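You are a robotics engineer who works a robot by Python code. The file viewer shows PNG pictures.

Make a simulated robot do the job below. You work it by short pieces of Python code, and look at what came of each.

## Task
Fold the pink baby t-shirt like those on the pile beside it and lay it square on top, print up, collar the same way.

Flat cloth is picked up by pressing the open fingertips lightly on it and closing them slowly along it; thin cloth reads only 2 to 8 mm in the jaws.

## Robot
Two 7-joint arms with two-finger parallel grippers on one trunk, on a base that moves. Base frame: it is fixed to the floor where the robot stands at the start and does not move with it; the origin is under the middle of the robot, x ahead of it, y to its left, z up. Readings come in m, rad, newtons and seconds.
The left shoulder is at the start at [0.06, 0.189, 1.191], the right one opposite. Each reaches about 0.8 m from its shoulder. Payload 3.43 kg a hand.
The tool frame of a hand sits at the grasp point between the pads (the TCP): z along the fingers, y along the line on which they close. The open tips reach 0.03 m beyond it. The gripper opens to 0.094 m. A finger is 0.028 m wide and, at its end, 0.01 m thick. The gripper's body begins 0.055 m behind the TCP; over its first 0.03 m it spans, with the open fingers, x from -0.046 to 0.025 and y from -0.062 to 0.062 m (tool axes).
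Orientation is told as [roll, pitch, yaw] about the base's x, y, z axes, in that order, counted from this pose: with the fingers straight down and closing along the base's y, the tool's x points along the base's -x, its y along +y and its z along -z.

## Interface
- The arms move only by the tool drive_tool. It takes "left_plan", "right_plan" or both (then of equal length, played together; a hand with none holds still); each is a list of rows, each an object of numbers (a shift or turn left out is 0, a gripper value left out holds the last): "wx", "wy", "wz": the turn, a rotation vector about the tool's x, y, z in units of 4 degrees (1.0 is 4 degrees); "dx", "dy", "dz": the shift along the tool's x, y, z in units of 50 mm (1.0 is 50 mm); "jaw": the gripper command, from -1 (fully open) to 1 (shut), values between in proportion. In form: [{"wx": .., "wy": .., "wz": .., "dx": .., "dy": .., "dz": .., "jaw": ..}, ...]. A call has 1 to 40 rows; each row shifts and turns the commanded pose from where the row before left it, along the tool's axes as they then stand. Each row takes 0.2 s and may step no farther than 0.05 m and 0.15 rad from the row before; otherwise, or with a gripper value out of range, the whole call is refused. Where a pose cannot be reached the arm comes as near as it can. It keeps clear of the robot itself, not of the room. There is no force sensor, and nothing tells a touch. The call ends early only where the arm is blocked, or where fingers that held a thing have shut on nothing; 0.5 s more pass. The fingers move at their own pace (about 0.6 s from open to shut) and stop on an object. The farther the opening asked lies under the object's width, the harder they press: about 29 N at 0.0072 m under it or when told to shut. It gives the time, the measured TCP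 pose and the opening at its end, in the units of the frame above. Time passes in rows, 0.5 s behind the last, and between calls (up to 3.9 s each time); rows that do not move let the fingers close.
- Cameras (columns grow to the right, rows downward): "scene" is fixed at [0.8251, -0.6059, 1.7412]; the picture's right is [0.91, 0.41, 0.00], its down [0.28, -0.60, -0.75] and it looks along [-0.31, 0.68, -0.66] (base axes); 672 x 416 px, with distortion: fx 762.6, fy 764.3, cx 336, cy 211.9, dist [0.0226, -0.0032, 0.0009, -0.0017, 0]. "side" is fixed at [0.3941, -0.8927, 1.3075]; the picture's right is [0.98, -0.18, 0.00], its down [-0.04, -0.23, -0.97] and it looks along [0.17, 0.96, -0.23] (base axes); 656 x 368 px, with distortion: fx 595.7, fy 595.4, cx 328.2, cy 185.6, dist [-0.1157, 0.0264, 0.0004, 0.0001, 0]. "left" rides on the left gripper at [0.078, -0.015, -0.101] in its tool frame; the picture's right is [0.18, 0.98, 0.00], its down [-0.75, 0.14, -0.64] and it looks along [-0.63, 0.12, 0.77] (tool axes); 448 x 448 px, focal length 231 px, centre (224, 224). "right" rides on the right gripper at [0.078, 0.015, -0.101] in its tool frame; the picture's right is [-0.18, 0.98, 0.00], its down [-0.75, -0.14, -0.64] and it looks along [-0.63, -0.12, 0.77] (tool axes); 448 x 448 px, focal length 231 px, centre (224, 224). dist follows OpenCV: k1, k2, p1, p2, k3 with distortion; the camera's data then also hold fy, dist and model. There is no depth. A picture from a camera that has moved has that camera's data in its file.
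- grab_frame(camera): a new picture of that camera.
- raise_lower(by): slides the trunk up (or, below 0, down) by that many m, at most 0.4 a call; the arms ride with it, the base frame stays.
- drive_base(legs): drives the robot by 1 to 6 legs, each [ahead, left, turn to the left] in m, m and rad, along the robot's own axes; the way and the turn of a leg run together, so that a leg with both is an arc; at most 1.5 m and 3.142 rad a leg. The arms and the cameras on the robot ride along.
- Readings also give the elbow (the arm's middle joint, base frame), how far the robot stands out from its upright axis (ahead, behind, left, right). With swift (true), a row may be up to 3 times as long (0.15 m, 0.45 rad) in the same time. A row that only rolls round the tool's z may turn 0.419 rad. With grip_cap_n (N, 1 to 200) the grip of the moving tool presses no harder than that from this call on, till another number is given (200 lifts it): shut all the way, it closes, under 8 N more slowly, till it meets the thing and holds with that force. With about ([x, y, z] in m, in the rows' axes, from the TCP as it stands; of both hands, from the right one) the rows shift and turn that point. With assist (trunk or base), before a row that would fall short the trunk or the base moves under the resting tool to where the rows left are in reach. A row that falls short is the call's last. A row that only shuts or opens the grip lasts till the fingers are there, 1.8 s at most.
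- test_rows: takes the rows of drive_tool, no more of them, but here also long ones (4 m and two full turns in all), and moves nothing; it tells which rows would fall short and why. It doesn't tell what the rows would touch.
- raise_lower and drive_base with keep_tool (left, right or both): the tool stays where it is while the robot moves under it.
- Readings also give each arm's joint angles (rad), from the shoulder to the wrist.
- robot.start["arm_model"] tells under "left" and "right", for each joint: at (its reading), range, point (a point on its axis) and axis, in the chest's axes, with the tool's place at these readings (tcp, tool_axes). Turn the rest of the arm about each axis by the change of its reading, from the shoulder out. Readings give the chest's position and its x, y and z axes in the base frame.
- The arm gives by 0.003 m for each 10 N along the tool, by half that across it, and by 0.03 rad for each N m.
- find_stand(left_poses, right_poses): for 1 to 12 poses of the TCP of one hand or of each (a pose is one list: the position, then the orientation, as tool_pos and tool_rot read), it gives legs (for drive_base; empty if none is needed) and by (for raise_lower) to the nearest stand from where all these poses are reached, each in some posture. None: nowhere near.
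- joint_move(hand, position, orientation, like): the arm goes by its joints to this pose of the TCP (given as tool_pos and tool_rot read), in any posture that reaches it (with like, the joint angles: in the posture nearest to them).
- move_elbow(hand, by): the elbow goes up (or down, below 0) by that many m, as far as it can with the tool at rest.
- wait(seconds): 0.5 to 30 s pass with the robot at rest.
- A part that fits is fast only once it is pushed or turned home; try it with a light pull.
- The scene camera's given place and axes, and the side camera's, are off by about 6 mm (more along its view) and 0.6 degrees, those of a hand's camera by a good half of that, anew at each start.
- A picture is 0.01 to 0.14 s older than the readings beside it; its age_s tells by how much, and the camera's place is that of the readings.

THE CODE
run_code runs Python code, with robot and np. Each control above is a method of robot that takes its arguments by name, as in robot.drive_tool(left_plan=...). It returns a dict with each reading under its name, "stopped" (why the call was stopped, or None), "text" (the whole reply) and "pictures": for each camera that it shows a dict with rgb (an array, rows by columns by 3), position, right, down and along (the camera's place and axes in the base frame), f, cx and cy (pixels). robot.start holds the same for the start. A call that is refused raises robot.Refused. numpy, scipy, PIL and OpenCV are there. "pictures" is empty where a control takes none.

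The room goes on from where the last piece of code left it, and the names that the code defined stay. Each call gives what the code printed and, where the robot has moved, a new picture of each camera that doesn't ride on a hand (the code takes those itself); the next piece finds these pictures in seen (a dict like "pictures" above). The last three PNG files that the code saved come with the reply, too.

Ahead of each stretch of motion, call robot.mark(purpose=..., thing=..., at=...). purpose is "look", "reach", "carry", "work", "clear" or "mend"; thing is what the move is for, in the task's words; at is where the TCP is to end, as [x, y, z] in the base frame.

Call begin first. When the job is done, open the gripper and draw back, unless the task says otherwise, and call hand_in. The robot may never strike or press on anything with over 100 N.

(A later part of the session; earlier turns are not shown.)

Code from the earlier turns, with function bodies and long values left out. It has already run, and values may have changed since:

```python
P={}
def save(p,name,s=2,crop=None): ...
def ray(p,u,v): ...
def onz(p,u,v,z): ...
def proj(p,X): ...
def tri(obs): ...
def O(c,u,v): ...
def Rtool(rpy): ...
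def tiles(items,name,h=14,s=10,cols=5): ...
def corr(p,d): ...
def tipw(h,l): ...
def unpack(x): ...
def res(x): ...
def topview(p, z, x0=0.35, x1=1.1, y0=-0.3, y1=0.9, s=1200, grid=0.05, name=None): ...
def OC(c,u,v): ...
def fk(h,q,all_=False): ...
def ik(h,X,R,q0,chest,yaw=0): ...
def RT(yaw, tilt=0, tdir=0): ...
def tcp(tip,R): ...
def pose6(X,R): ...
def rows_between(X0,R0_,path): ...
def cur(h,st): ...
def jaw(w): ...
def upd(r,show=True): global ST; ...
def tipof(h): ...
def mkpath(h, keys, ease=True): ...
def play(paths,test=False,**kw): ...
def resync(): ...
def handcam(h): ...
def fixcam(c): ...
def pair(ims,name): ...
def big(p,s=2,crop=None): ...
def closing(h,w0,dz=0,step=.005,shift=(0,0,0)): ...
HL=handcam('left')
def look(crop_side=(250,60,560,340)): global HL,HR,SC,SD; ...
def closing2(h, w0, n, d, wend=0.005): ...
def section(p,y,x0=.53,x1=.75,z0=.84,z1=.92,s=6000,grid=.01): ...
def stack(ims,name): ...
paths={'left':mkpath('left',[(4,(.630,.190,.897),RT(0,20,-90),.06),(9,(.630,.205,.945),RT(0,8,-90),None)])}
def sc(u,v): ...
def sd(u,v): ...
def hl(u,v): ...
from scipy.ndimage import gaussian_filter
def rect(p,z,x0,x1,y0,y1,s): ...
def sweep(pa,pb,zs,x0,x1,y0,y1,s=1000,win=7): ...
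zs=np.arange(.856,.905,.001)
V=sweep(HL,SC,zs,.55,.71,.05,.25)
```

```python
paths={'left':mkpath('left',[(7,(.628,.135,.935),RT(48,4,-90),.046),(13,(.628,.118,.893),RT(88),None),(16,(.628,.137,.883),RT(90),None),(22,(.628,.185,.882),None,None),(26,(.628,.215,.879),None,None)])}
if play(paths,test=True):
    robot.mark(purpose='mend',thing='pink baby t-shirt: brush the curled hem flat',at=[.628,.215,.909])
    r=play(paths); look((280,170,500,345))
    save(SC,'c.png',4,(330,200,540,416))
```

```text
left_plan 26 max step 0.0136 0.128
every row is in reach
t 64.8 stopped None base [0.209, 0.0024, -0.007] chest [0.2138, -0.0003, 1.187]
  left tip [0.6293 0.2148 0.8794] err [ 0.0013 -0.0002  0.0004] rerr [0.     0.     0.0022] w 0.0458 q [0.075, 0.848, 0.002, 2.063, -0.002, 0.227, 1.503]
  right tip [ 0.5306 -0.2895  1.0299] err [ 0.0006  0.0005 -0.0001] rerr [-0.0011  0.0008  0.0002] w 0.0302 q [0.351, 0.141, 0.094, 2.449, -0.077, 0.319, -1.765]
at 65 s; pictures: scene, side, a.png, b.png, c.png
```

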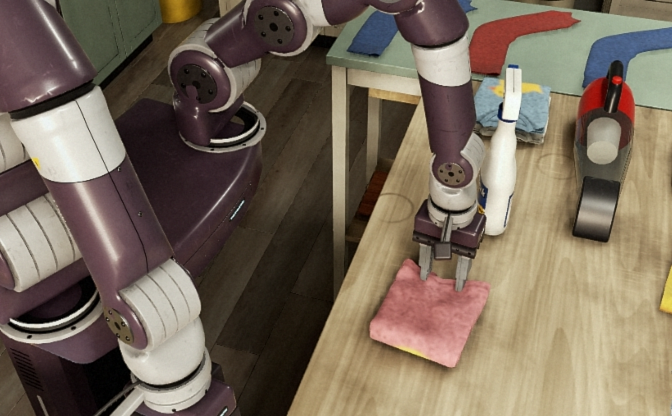

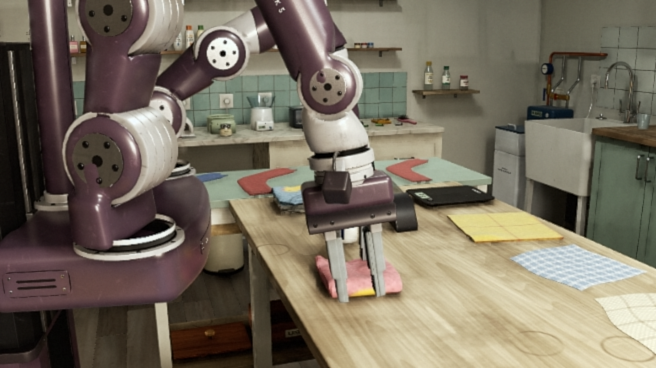

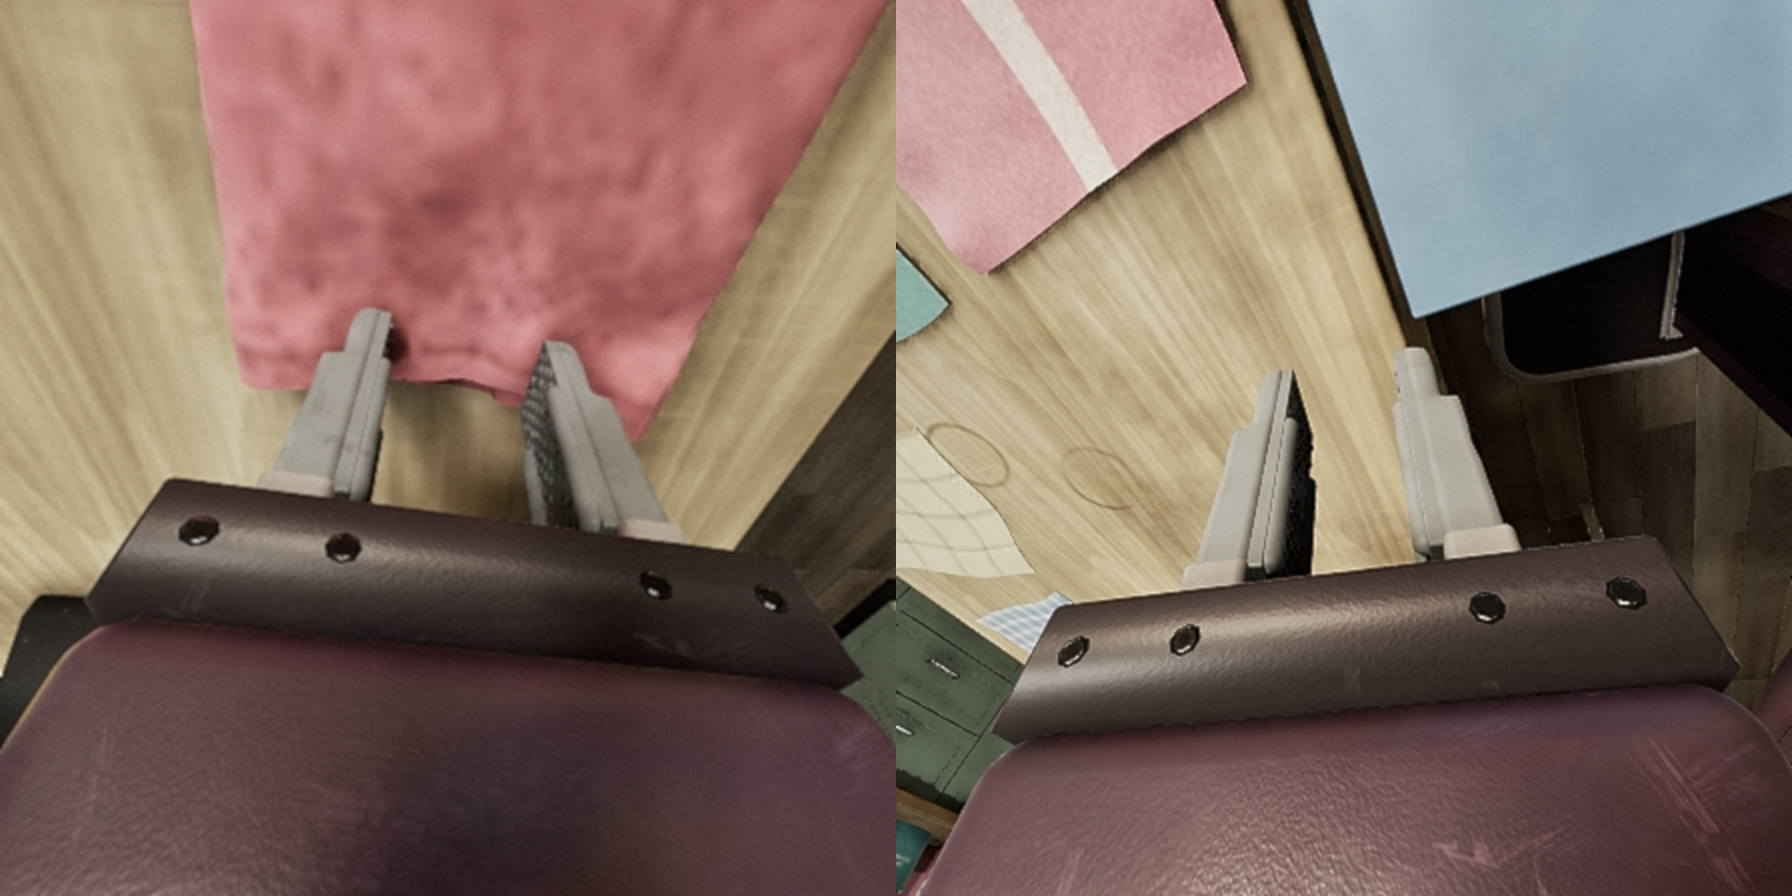

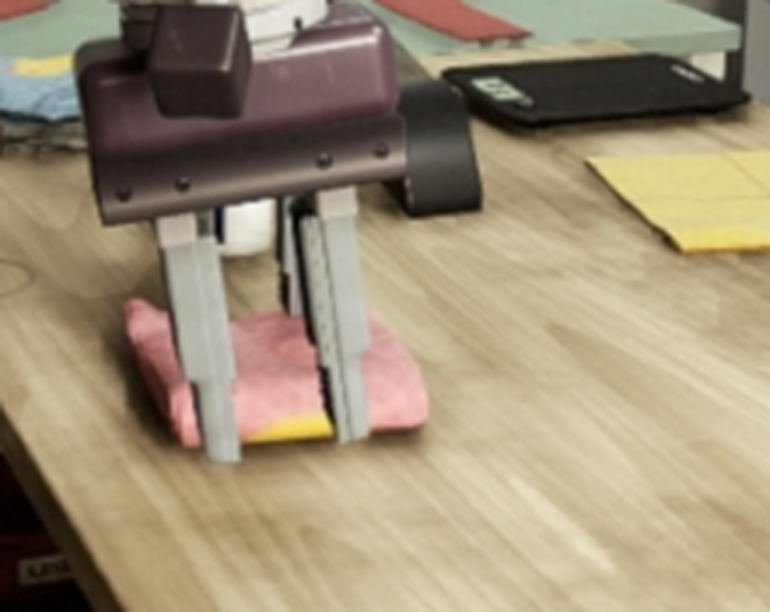

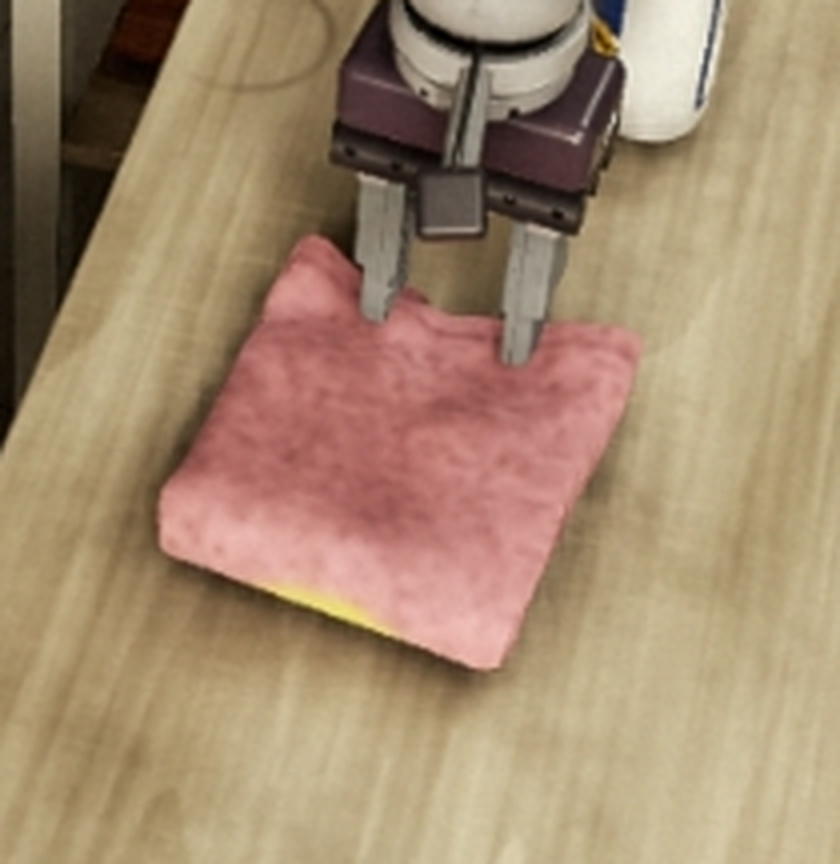

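```python
pair([topview(SC,.878,.54,.72,.04,.26,3600,.01),topview(HL,.878,.54,.72,.04,.26,3600,.01)],'a.png')
ch=np.array([.2138,0,1.187])
for h in('left','right'):
  for tl in(25,30,35,45,55):
    for yaw in(0,180):
      R=RT(yaw,tl,90); sols=[]
      for j5,j6 in[(-.9,.8),(.9,.8),(2.2,-1),(-2.2,-1),(1.2,-1),(-1.2,-1)]:
        for j7 in(-2,0,2):
          q,e1,e2=ik(h,tcp((.631,.08,.875),R),R,np.array([-.5 if h=='left' else -.2,1.1,.1,1.5,j5,j6,j7]),ch)
          if e1<.002 and e2<.01 and not any(np.abs(q[4:]-s[4:]).max()<.5 for s in sols): sols.append(q)
      print(h,tl,yaw,[list(np.round(s,2)) for s in sols])
```

```text
left 25 0 [[np.float64(-0.52), np.float64(0.91), np.float64(0.2), np.float64(1.66), np.float64(-0.6), np.float64(0.7), np.float64(1.05)], [np.float64(-0.52), np.float64(0.99), np.float64(0.02), np.float64(1.76), np.float64(2.53), np.float64(-0.69), np.float64(-2.08)]]
left 25 180 [[np.float64(-0.52), np.float64(0.94), np.float64(0.12), np.float64(1.7), np.float64(-0.61), np.float64(0.69), np.float64(-2.08)], [np.float64(-0.52), np.float64(1.02), np.float64(-0.03), np.float64(1.79), np.float64(2.53), np.float64(-0.69), np.float64(1.07)]]
left 30 0 [[np.float64(-0.56), np.float64(0.95), np.float64(0.18), np.float64(1.61), np.float64(-0.63), np.float64(0.8), np.float64(1.1)], [np.float64(-0.56), np.float64(1.03), np.float64(0.02), np.float64(1.71), np.float64(2.5), np.float64(-0.79), np.float64(-2.03)]]
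left 30 180 [[np.float64(-0.56), np.float64(0.99), np.float64(0.12), np.float64(1.65), np.float64(-0.63), np.float64(0.79), np.float64(-2.04)], [np.float64(-0.56), np.float64(1.06), np.float64(-0.02), np.float64(1.73), np.float64(2.5), np.float64(-0.78), np.float64(1.11)]]
left 35 0 [[np.float64(-0.6), np.float64(1.01), np.float64(0.17), np.float64(1.56), np.float64(-0.65), np.float64(0.9), np.float64(1.13)], [np.float64(-0.6), np.float64(1.08), np.float64(0.02), np.float64(1.64), np.float64(2.48), np.float64(-0.89), np.float64(-2.0)]]
left 35 180 [[np.float64(-0.6), np.float64(1.04), np.float64(0.11), np.float64(1.59), np.float64(-0.65), np.float64(0.89), np.float64(-2.0)], [np.float64(-0.6), np.float64(1.1), np.float64(-0.02), np.float64(1.67), np.float64(2.48), np.float64(-0.88), np.float64(1.15)]]
left 45 0 [[np.float64(-0.65), np.float64(1.19), np.float64(0.01), np.float64(1.51), np.float64(2.46), np.float64(-1.09), np.float64(-1.95)]]
left 45 180 [[np.float64(-0.65), np.float64(1.2), np.float64(-0.02), np.float64(1.53), np.float64(2.46), np.float64(-1.09), np.float64(1.19)]]
left 55 0 [[np.float64(-0.7), np.float64(1.31), np.float64(-0.0), np.float64(1.37), np.float64(2.43), np.float64(-1.29), np.float64(-1.94)]]
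left 55 180 [[np.float64(-0.7), np.float64(1.3), np.float64(0.02), np.float64(1.35), np.float64(2.43), np.float64(-1.29), np.float64(1.2)]]
right 25 0 [[np.float64(-0.44), np.float64(0.81), np.float64(0.33), np.float64(1.66), np.float64(1.24), np.float64(0.42), np.float64(-0.72)], [np.float64(-0.44), np.float64(0.97), np.float64(0.01), np.float64(1.85), np.float64(-1.83), np.float64(-0.41), np.float64(2.33)]]
right 25 180 [[np.float64(-0.44), np.float64(0.92), np.float64(0.12), np.float64(1.79), np.float64(-1.85), np.float64(-0.41), np.float64(-0.79)], [np.float64(-0.44), np.float64(0.69), np.float64(0.57), np.float64(1.49), np.float64(1.14), np.float64(0.43), np.float64(2.52)]]
right 30 0 [[np.float64(-0.4), np.float64(0.8), np.float64(0.4), np.float64(1.64), np.float64(1.39), np.float64(0.49), np.float64(-0.92)], [np.float64(-0.4), np.float64(0.96), np.float64(0.07), np.float64(1.84), np.float64(-1.67), np.float64(-0.48), np.float64(2.13)]]
right 30 180 [[np.float64(-0.4), np.float64(0.99), np.float64(0.01), np.float64(1.87), np.float64(-1.66), np.float64(-0.48), np.float64(-1.02)], [np.float64(-0.4), np.float64(0.66), np.float64(0.66), np.float64(1.45), np.float64(1.29), np.float64(0.5), np.float64(2.34)]]
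right 35 0 [[np.float64(-0.36), np.float64(0.81), np.float64(0.42), np.float64(1.63), np.float64(1.51), np.float64(0.57), np.float64(-1.07)], [np.float64(-0.36), np.float64(0.96), np.float64(0.12), np.float64(1.82), np.float64(-1.56), np.float64(-0.57), np.float64(1.99)]]
right 35 180 [[np.float64(-0.36), np.float64(1.0), np.float64(0.05), np.float64(1.86), np.float64(-1.55), np.float64(-0.57), np.float64(-1.16)], [np.float64(-0.36), np.float64(0.93), np.float64(0.19), np.float64(1.78), np.float64(1.57), np.float64(0.57), np.float64(2.0)]]
right 45 0 [[np.float64(-0.28), np.float64(0.89), np.float64(0.39), np.float64(1.66), np.float64(1.64), np.float64(0.75), np.float64(-1.28)], [np.float64(-0.28), np.float64(0.99), np.float64(0.2), np.float64(1.78), np.float64(-1.47), np.float64(-0.75), np.float64(1.82)]]
right 45 180 [[np.float64(-0.28), np.float64(1.03), np.float64(0.12), np.float64(1.83), np.float64(-1.46), np.float64(-0.75), np.float64(-1.34)], [np.float64(-0.28), np.float64(0.78), np.float64(0.6), np.float64(1.51), np.float64(1.6), np.float64(0.75), np.float64(1.92)]]
right 55 0 [[np.float64(-0.21), np.float64(1.01), np.float64(0.35), np.float64(1.66), np.float64(1.69), np.float64(0.94), np.float64(-1.41)], [np.float64(-0.21), np.float64(1.06), np.float64(0.24), np.float64(1.72), np.float64(-1.44), np.float64(-0.94), np.float64(1.72)]]
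right 55 180 [[np.float64(-0.21), np.float64(1.1), np.float64(0.17), np.float64(1.77), np.float64(-1.44), np.float64(-0.94), np.float64(-1.44)], [np.float64(-0.21), np.float64(0.93), np.float64(0.5), np.float64(1.55), np.float64(1.67), np.float64(0.93), np.float64(1.77)]]
at 65 s; pictures: a.png
```

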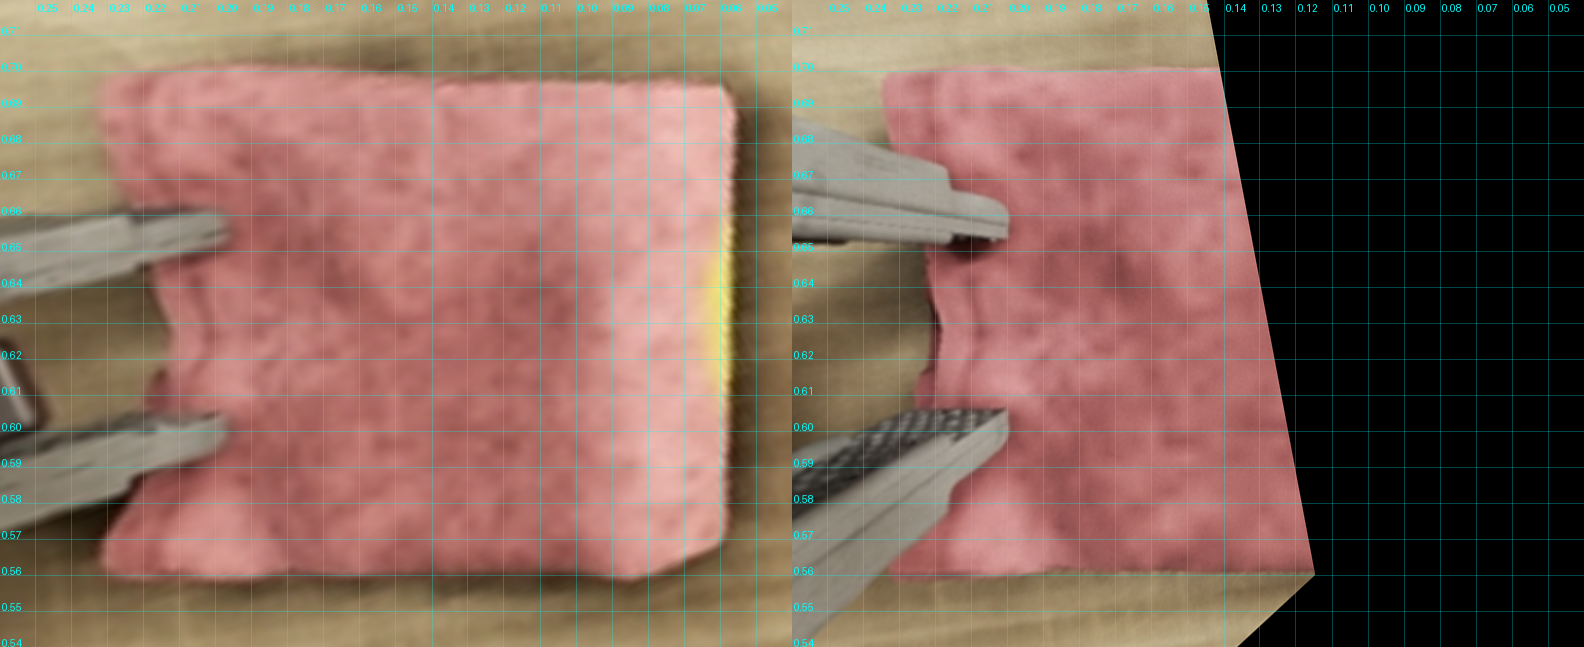

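```python
paths={'left':mkpath('left',[(4,(.628,.212,.915),RT(80),None),(10,(.630,.13,.94),RT(38,17,90),.055),(16,(.631,.066,.900),RT(0,35,90),None),(20,(.631,.072,.8815),RT(0,36,90),None),(25,(.631,.096,.8810),None,None)])}
if play(paths,test=True):
    robot.mark(purpose='reach',thing='folded pink baby t-shirt: its fold',at=[.631,.078,.905])
    r=play(paths); look((280,170,500,345))
    save(SC,'c.png',4,(330,200,540,416))
```

```text
left_plan 25 max step 0.0206 0.14
every row is in reach
t 70.1 stopped None base [0.209, 0.0023, -0.007] chest [0.2137, -0.0011, 1.1869]
  left tip [0.632  0.0943 0.8811] err [ 0.0009 -0.0017  0.0001] rerr [-0.0013 -0.005   0.002 ] w 0.0546 q [-0.572, 1.068, -0.01, 1.712, -0.7, 0.874, 1.169]
  right tip [ 0.5307 -0.2907  1.0296] err [ 0.0007 -0.0007 -0.0004] rerr [-0.0011  0.0008  0.0002] w 0.0302 q [0.351, 0.141, 0.094, 2.449, -0.079, 0.319, -1.765]
at 70 s; pictures: scene, side, a.png, b.png, c.png
```

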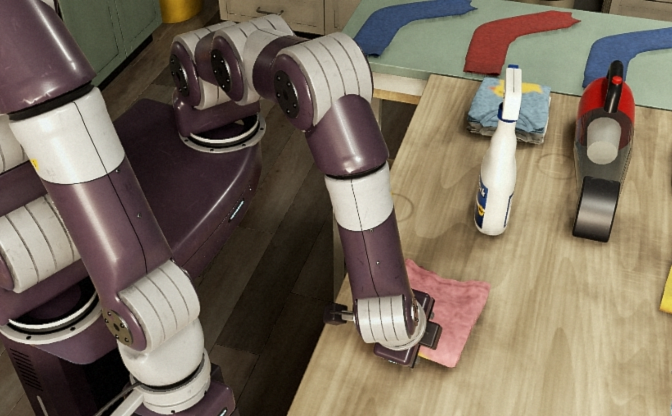

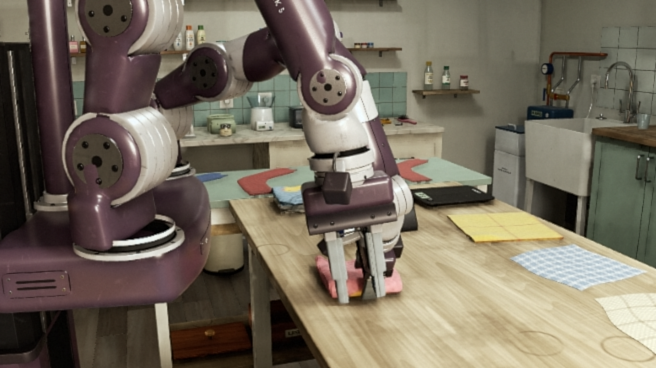

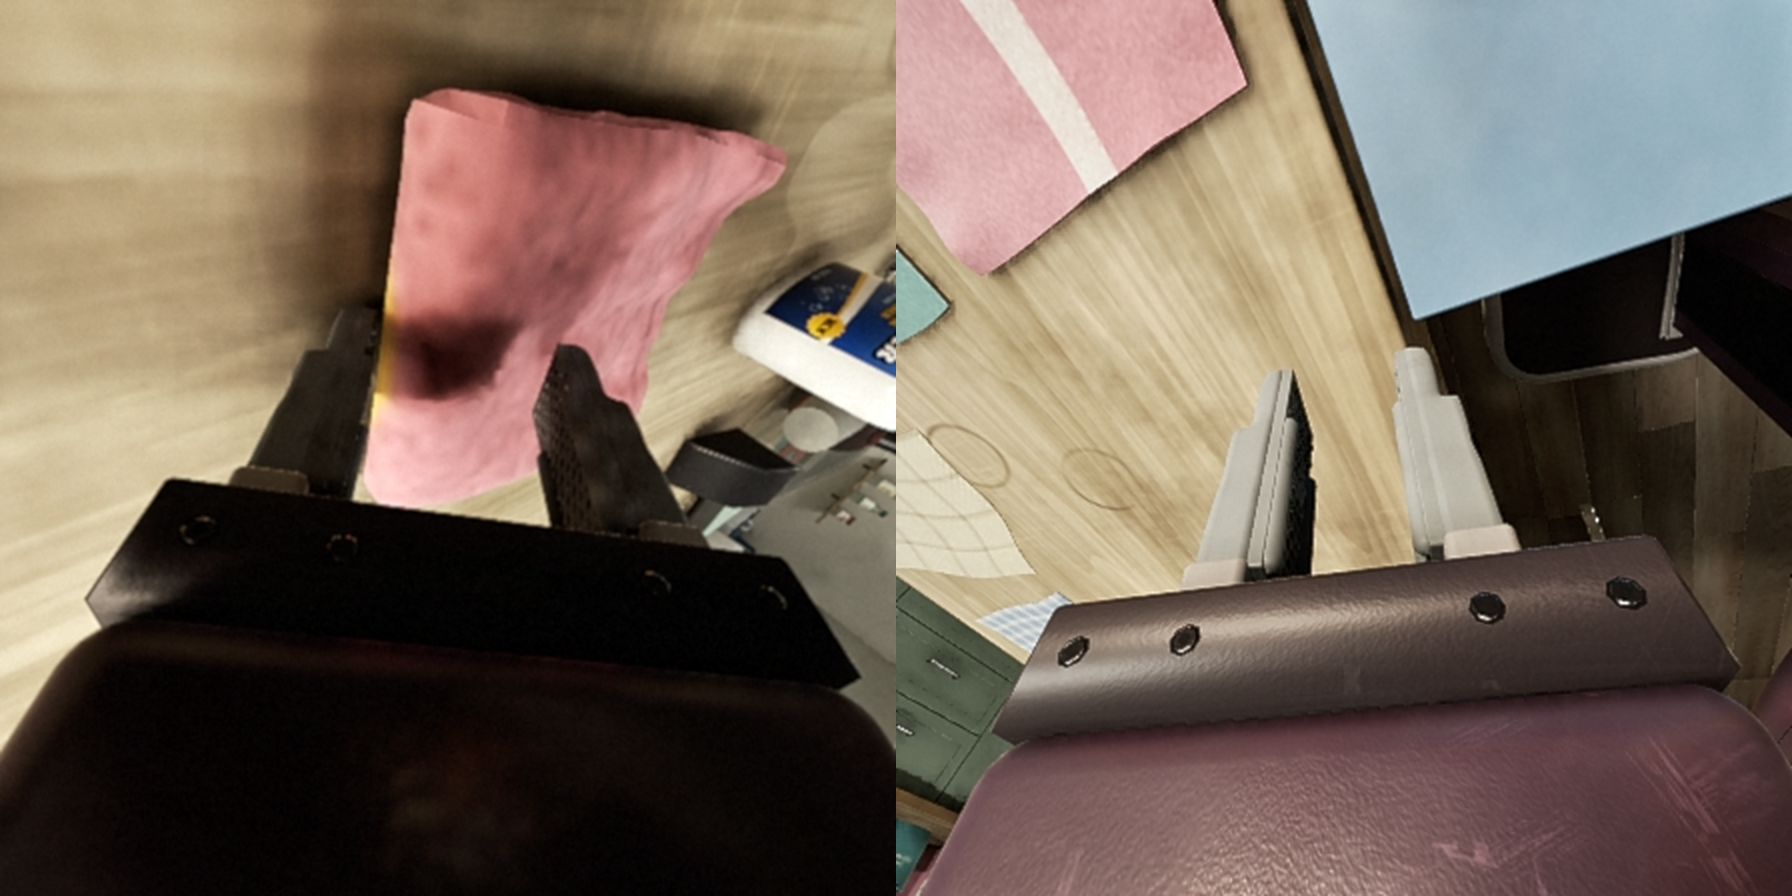

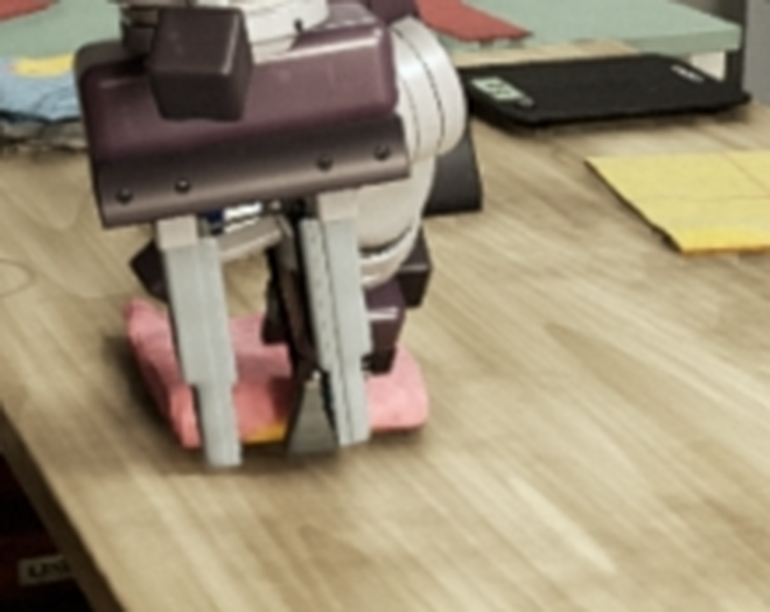

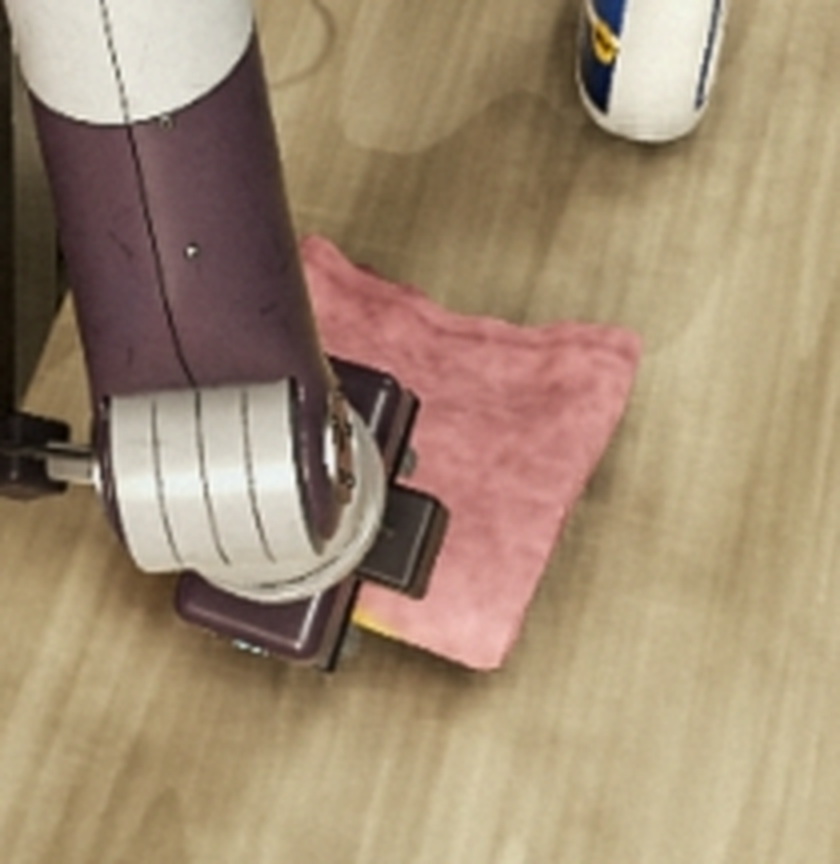

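```python
def ctr(low,tl,w): 
    t=np.radians(tl); return (low[0],low[1]+np.cos(t)*w/2,low[2]+np.sin(t)*w/2)
paths={'left':mkpath('left',[(4,ctr((.631,.085,.8645),40,.055),RT(0,40,90),None),(8,ctr((.631,.094,.874),40.5,.055),RT(0,40.5,90),None)])}
if play(paths,test=True):
    r=play(paths); look((280,170,500,345))
    save(HL,'c.png',5,(130,20,330,270))
```

```text
left_plan 8 max step 0.0041 0.022
every row is in reach
t 72.2 stopped None base [0.209, 0.0024, -0.007] chest [0.2138, -0.001, 1.1869]
  left tip [0.6322 0.1141 0.8918] err [ 0.0012 -0.0008 -0.0001] rerr [ 0.0021 -0.002   0.002 ] w 0.0546 q [-0.562, 1.065, -0.003, 1.712, -0.745, 0.946, 1.192]
  right tip [ 0.5307 -0.2906  1.0296] err [ 0.0007 -0.0006 -0.0004] rerr [-0.0011  0.0008  0.0002] w 0.0302 q [0.351, 0.141, 0.094, 2.449, -0.079, 0.319, -1.765]
at 72 s; pictures: scene, side, a.png, b.png, c.png
```

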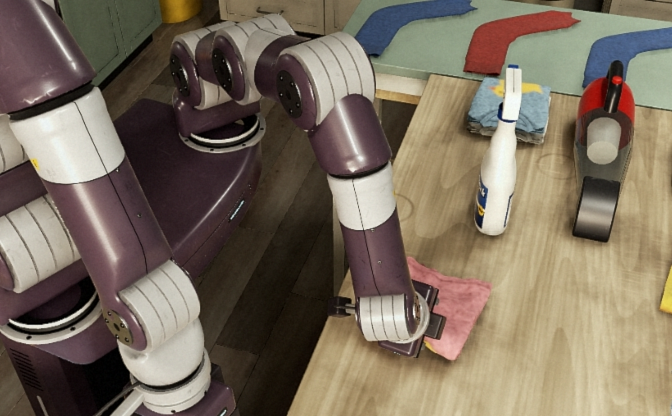

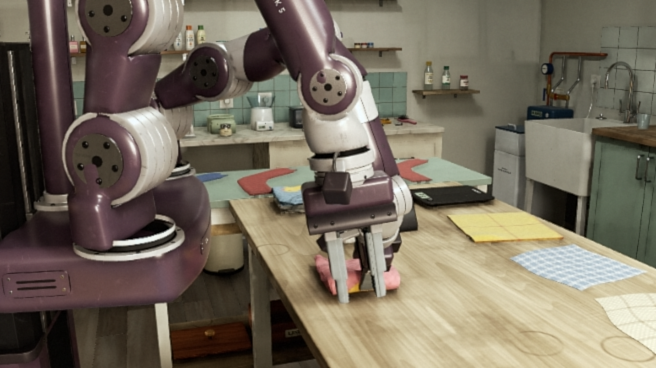

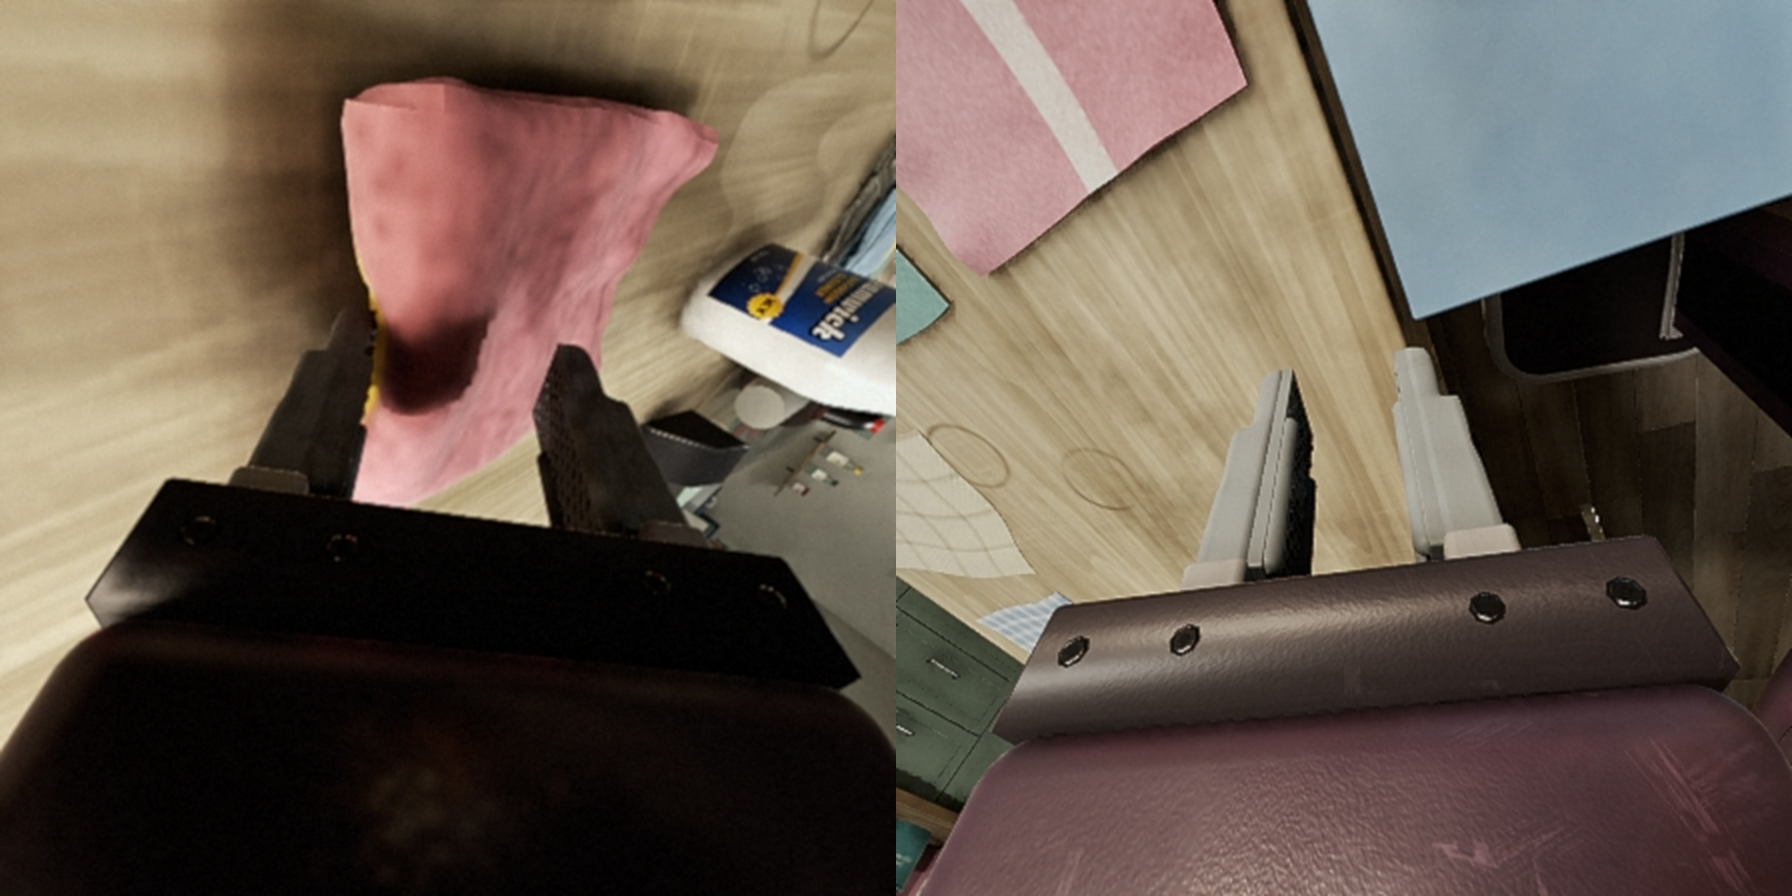

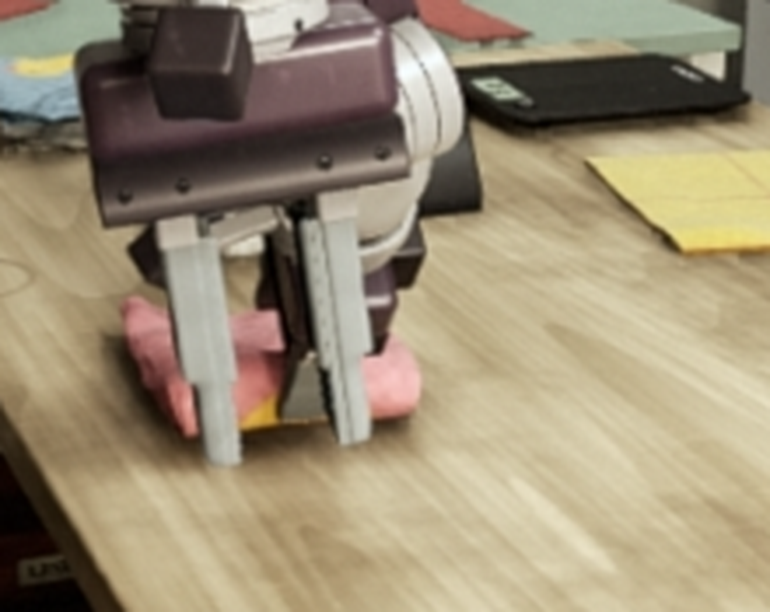

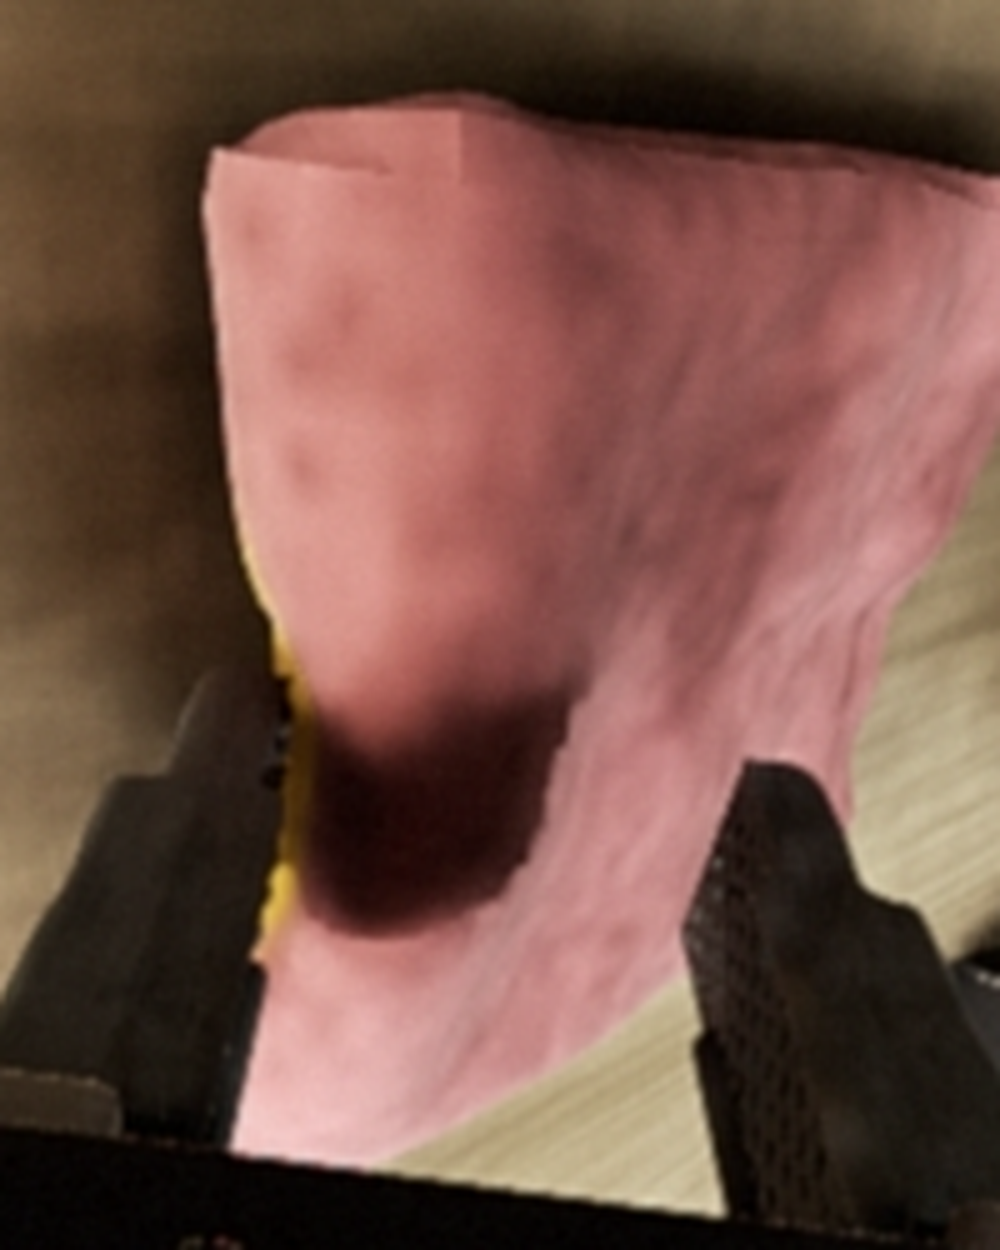

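```python
R=RT(0,40.3,90);p=[]
for w,dy,dz in[(.050,.001,.003),(.044,.002,.006),(.038,.002,.008),(.032,.002,.008),(.026,.002,.008),(.020,.002,.008),(.014,.002,.008),(.006,.002,.008),(.006,.002,.008)]:
    p.append((tcp(ctr((.631,.094+dy,.874+dz),40.3,w),R),R,jaw(w) if w>.01 else 1.0))
if play({'left':p},test=True):
    robot.mark(purpose='work',thing='folded pink baby t-shirt: grip its fold',at=list(map(float,p[-1][0])))
    r=play({'left':p}); look((280,170,500,345))
    save(HL,'c.png',5,(130,20,330,270))
```

```text
left_plan 9 max step 0.004 0.003
every row is in reach
t 74.1 stopped None base [0.209, 0.0024, -0.007] chest [0.2138, -0.0011, 1.1869]
  left tip [0.6322 0.0973 0.8835] err [ 0.0012 -0.001  -0.0004] rerr [-0.0004 -0.002   0.002 ] w 0.0071 q [-0.593, 1.103, -0.009, 1.662, -0.71, 0.962, 1.183]
  right tip [ 0.5307 -0.2907  1.0296] err [ 0.0007 -0.0007 -0.0004] rerr [-0.0011  0.0008  0.0002] w 0.0302 q [0.351, 0.141, 0.094, 2.449, -0.079, 0.319, -1.763]
at 74 s; pictures: scene, side, a.png, b.png, c.png
```

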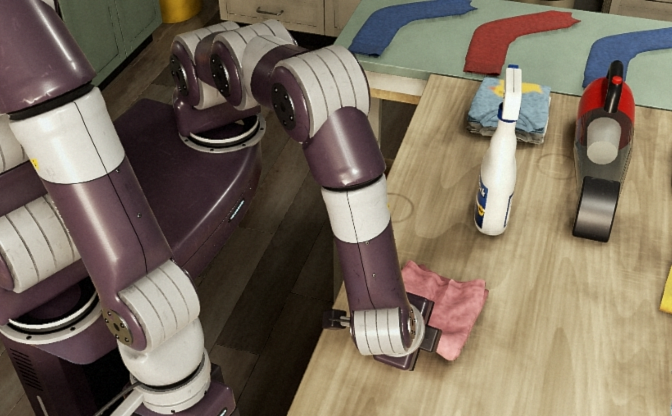

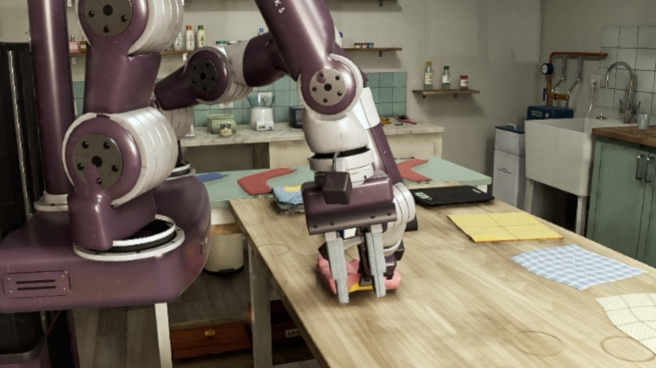

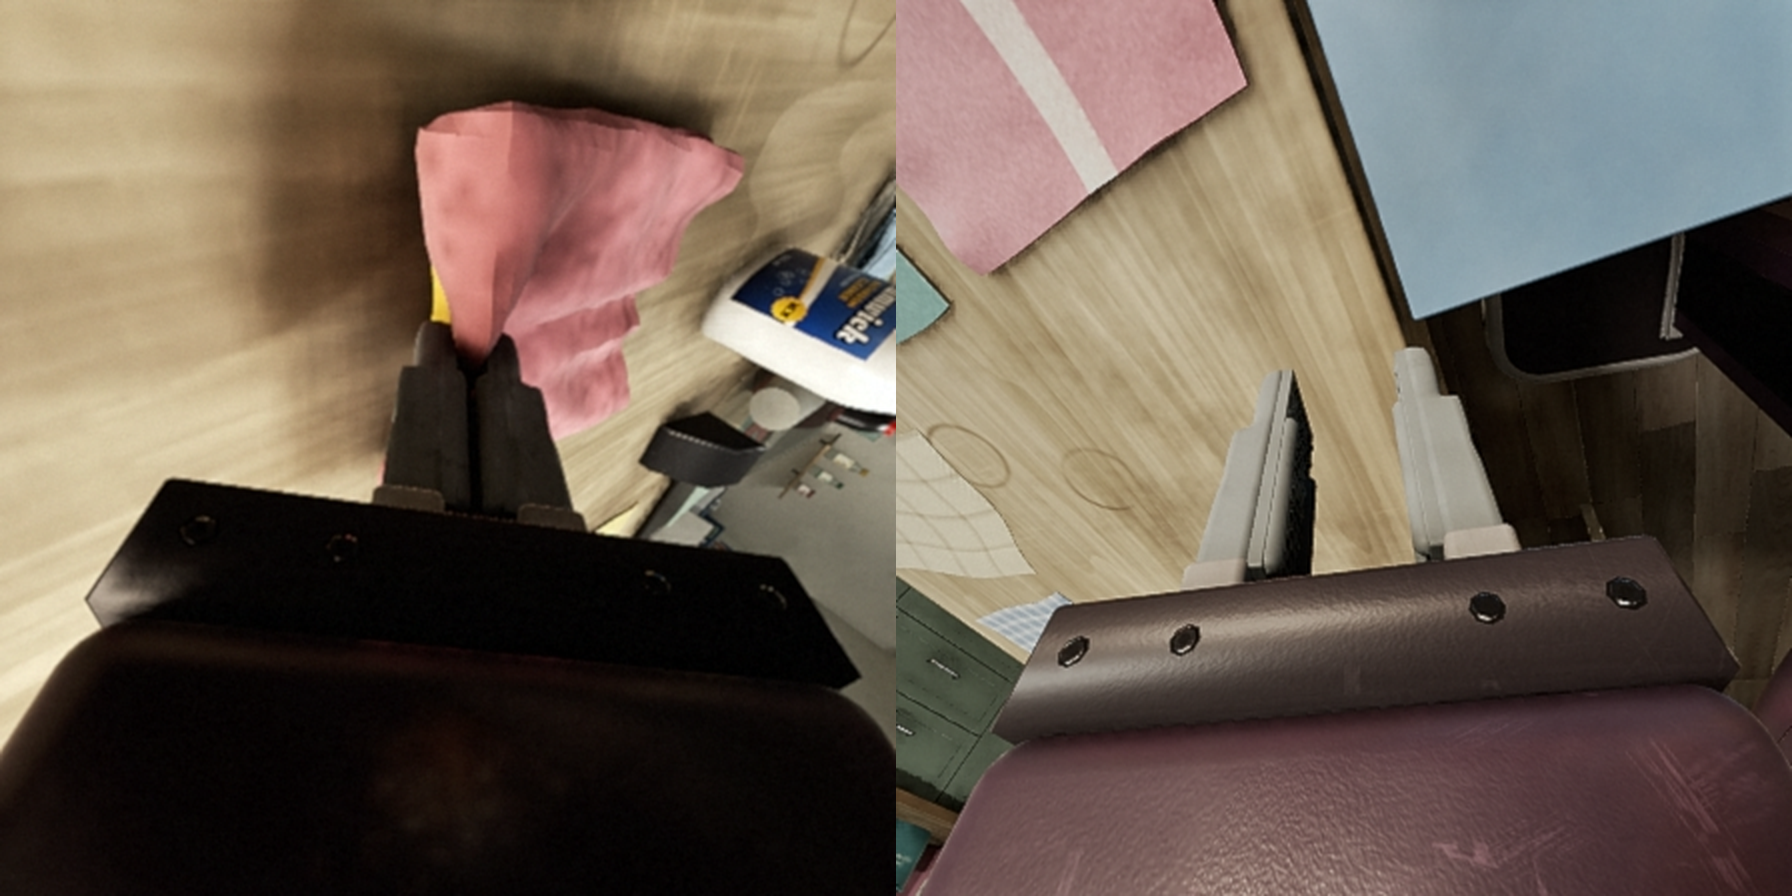

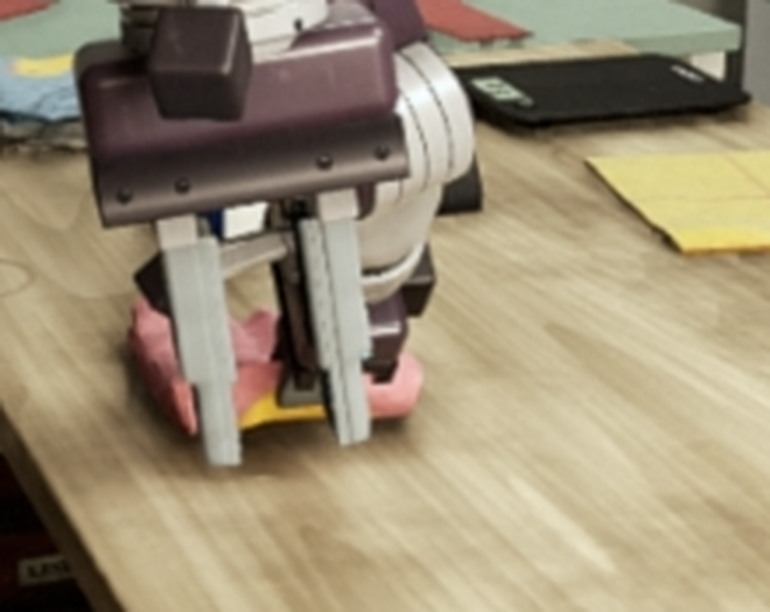

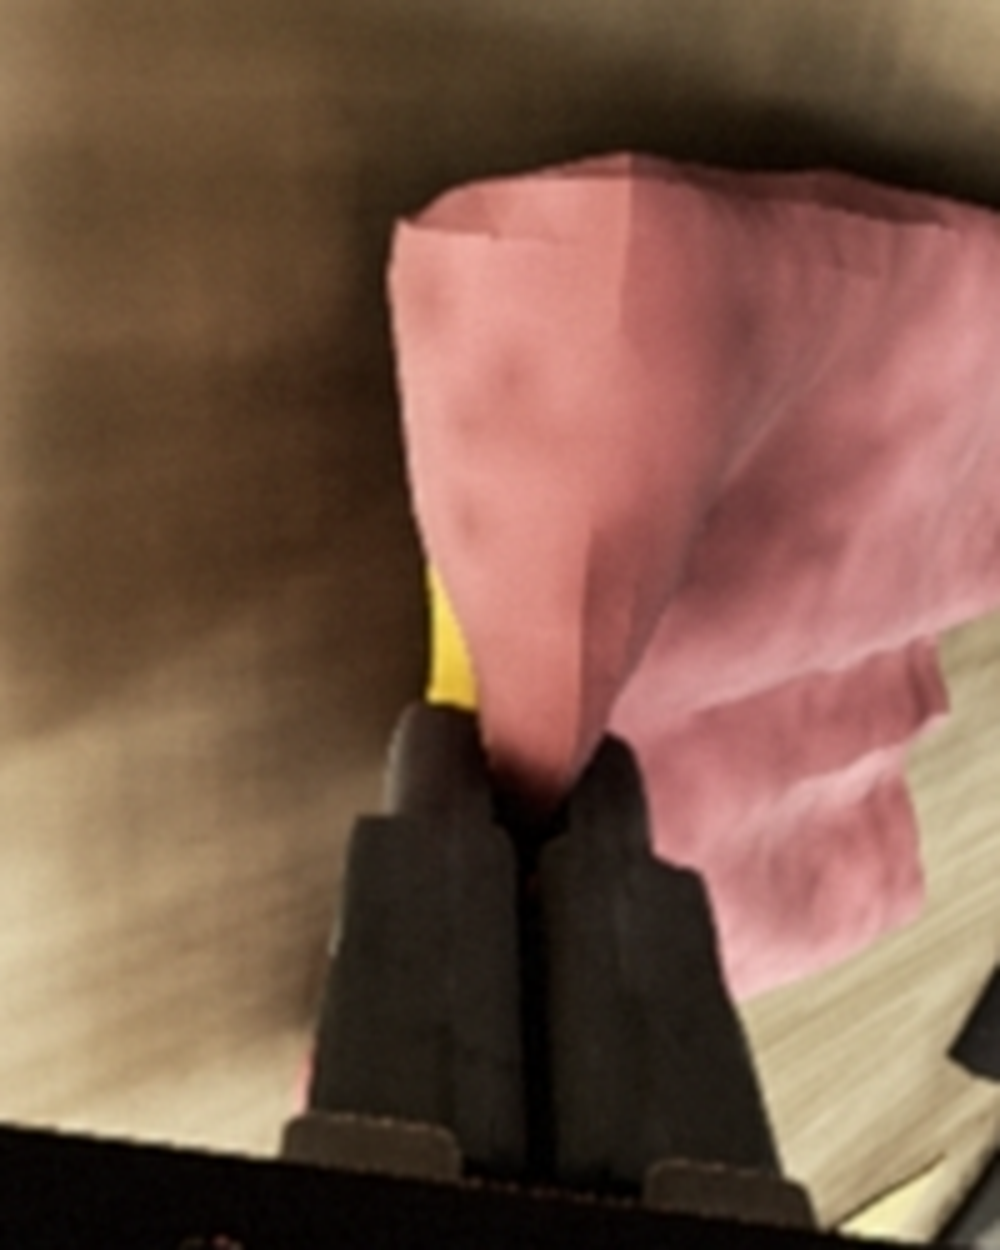

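```python
pair([big({'rgb':np.clip((P['left']['rgb']/255.)**.55*255,0,255)},5,(290,0,448,130)),big({'rgb':np.clip((P['side']['rgb']/255.)**.6*255,0,255)},4.5,(130,190,340,368))],'a.png')
# wooden table's leg: left edge line in the side picture against its line in the left hand's first picture
for (ul,vl) in[(790,140),(850,10),(840,150),(893,50)]:
    print([ (z,np.round(onz(*OC('left',ul,vl),z)[:2],3)) for z in(0,.1,.3,.5,.7)])
for u in(632,676): print([ (y,np.round((lambda o,r:o+r*(y-o[1])/r[1])(*ray(*OC('side',u,800))),3)) for y in(.7,.78)])
for bx,by,hd in[(.18,.44,0),(.18,.48,0),(.17,.48,7)]:
    q=np.array([.2,.6,.1,2,0,.6,0.]);print(bx,by,hd)
    for tip,R in[((.615,.63,1.07),RT(8,10,-82)),((.604,.71,.99),RT(8,25,-82)),((.594,.785,.905),RT(8,35,-82)),((.594,.785,.905),RT(8,42,-82)),((.589,.82,.91),RT(8,40,-82))]:
        q,e1,e2=ik('left',tcp(tip,R),R,q,np.array([bx,by,1.187]),np.radians(hd));print('   ',np.round(q,2),round(e1,3),round(e2,3))
```

```text
[(0, array([0.414, 1.026])), (0.1, array([0.415, 0.963])), (0.3, array([0.417, 0.839])), (0.5, array([0.418, 0.715])), (0.7, array([0.42 , 0.591]))]
[(0, array([0.21 , 1.004])), (0.1, array([0.228, 0.943])), (0.3, array([0.264, 0.823])), (0.5, array([0.299, 0.702])), (0.7, array([0.335, 0.581]))]
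[(0, array([0.41 , 1.145])), (0.1, array([0.411, 1.073])), (0.3, array([0.414, 0.929])), (0.5, array([0.416, 0.784])), (0.7, array([0.419, 0.64 ]))]
[(0, array([0.245, 1.128])), (0.1, array([0.26 , 1.057])), (0.3, array([0.29 , 0.916])), (0.5, array([0.32 , 0.775])), (0.7, array([0.35 , 0.633]))]
[(0.7, array([0.446, 0.7  , 0.517])), (0.78, array([0.449, 0.78 , 0.478]))]
[(0.7, array([0.497, 0.7  , 0.513])), (0.78, array([0.503, 0.78 , 0.473]))]
0.18 0.44 0
    [ 0.11  0.42 -0.02  1.96  0.24  0.8  -0.14] 0.0 0.0
    [ 0.47  0.62  0.09  1.87  0.59  0.8  -0.8 ] 0.0 0.0
    [ 0.71  0.98  0.1   1.58  0.63  0.95 -1.07] 0.0 0.0
    [ 0.74  1.16 -0.21  1.76  0.71  0.96 -1.16] 0.006 0.071
    [ 0.79  1.15 -0.21  1.72  0.65  0.96 -1.14] 0.008 0.095
0.18 0.48 0
    [ 0.01  0.41 -0.02  1.97  0.25  0.78 -0.04] 0.0 0.0
    [ 0.38  0.57  0.13  1.92  0.65  0.74 -0.78] 0.0 0.0
    [ 0.64  0.9   0.17  1.66  0.72  0.87 -1.1 ] 0.0 0.0
    [ 0.68  1.15 -0.21  1.82  0.77  0.96 -1.18] 0.001 0.017
    [ 0.74  1.14 -0.21  1.78  0.69  0.96 -1.15] 0.003 0.039
0.17 0.48 7
    [-0.13  0.51 -0.05  1.83  0.23  0.84 -0.01] 0.0 0.0
    [ 0.21  0.65  0.09  1.81  0.63  0.79 -0.69] 0.0 0.0
    [ 0.46  0.97  0.12  1.57  0.71  0.91 -1.01] 0.0 0.0
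    [ 0.5   1.17 -0.21  1.74  0.79  0.96 -1.11] 0.004 0.043
    [ 0.55  1.16 -0.21  1.71  0.72  0.96 -1.08] 0.005 0.064
at 74 s; pictures: a.png
```

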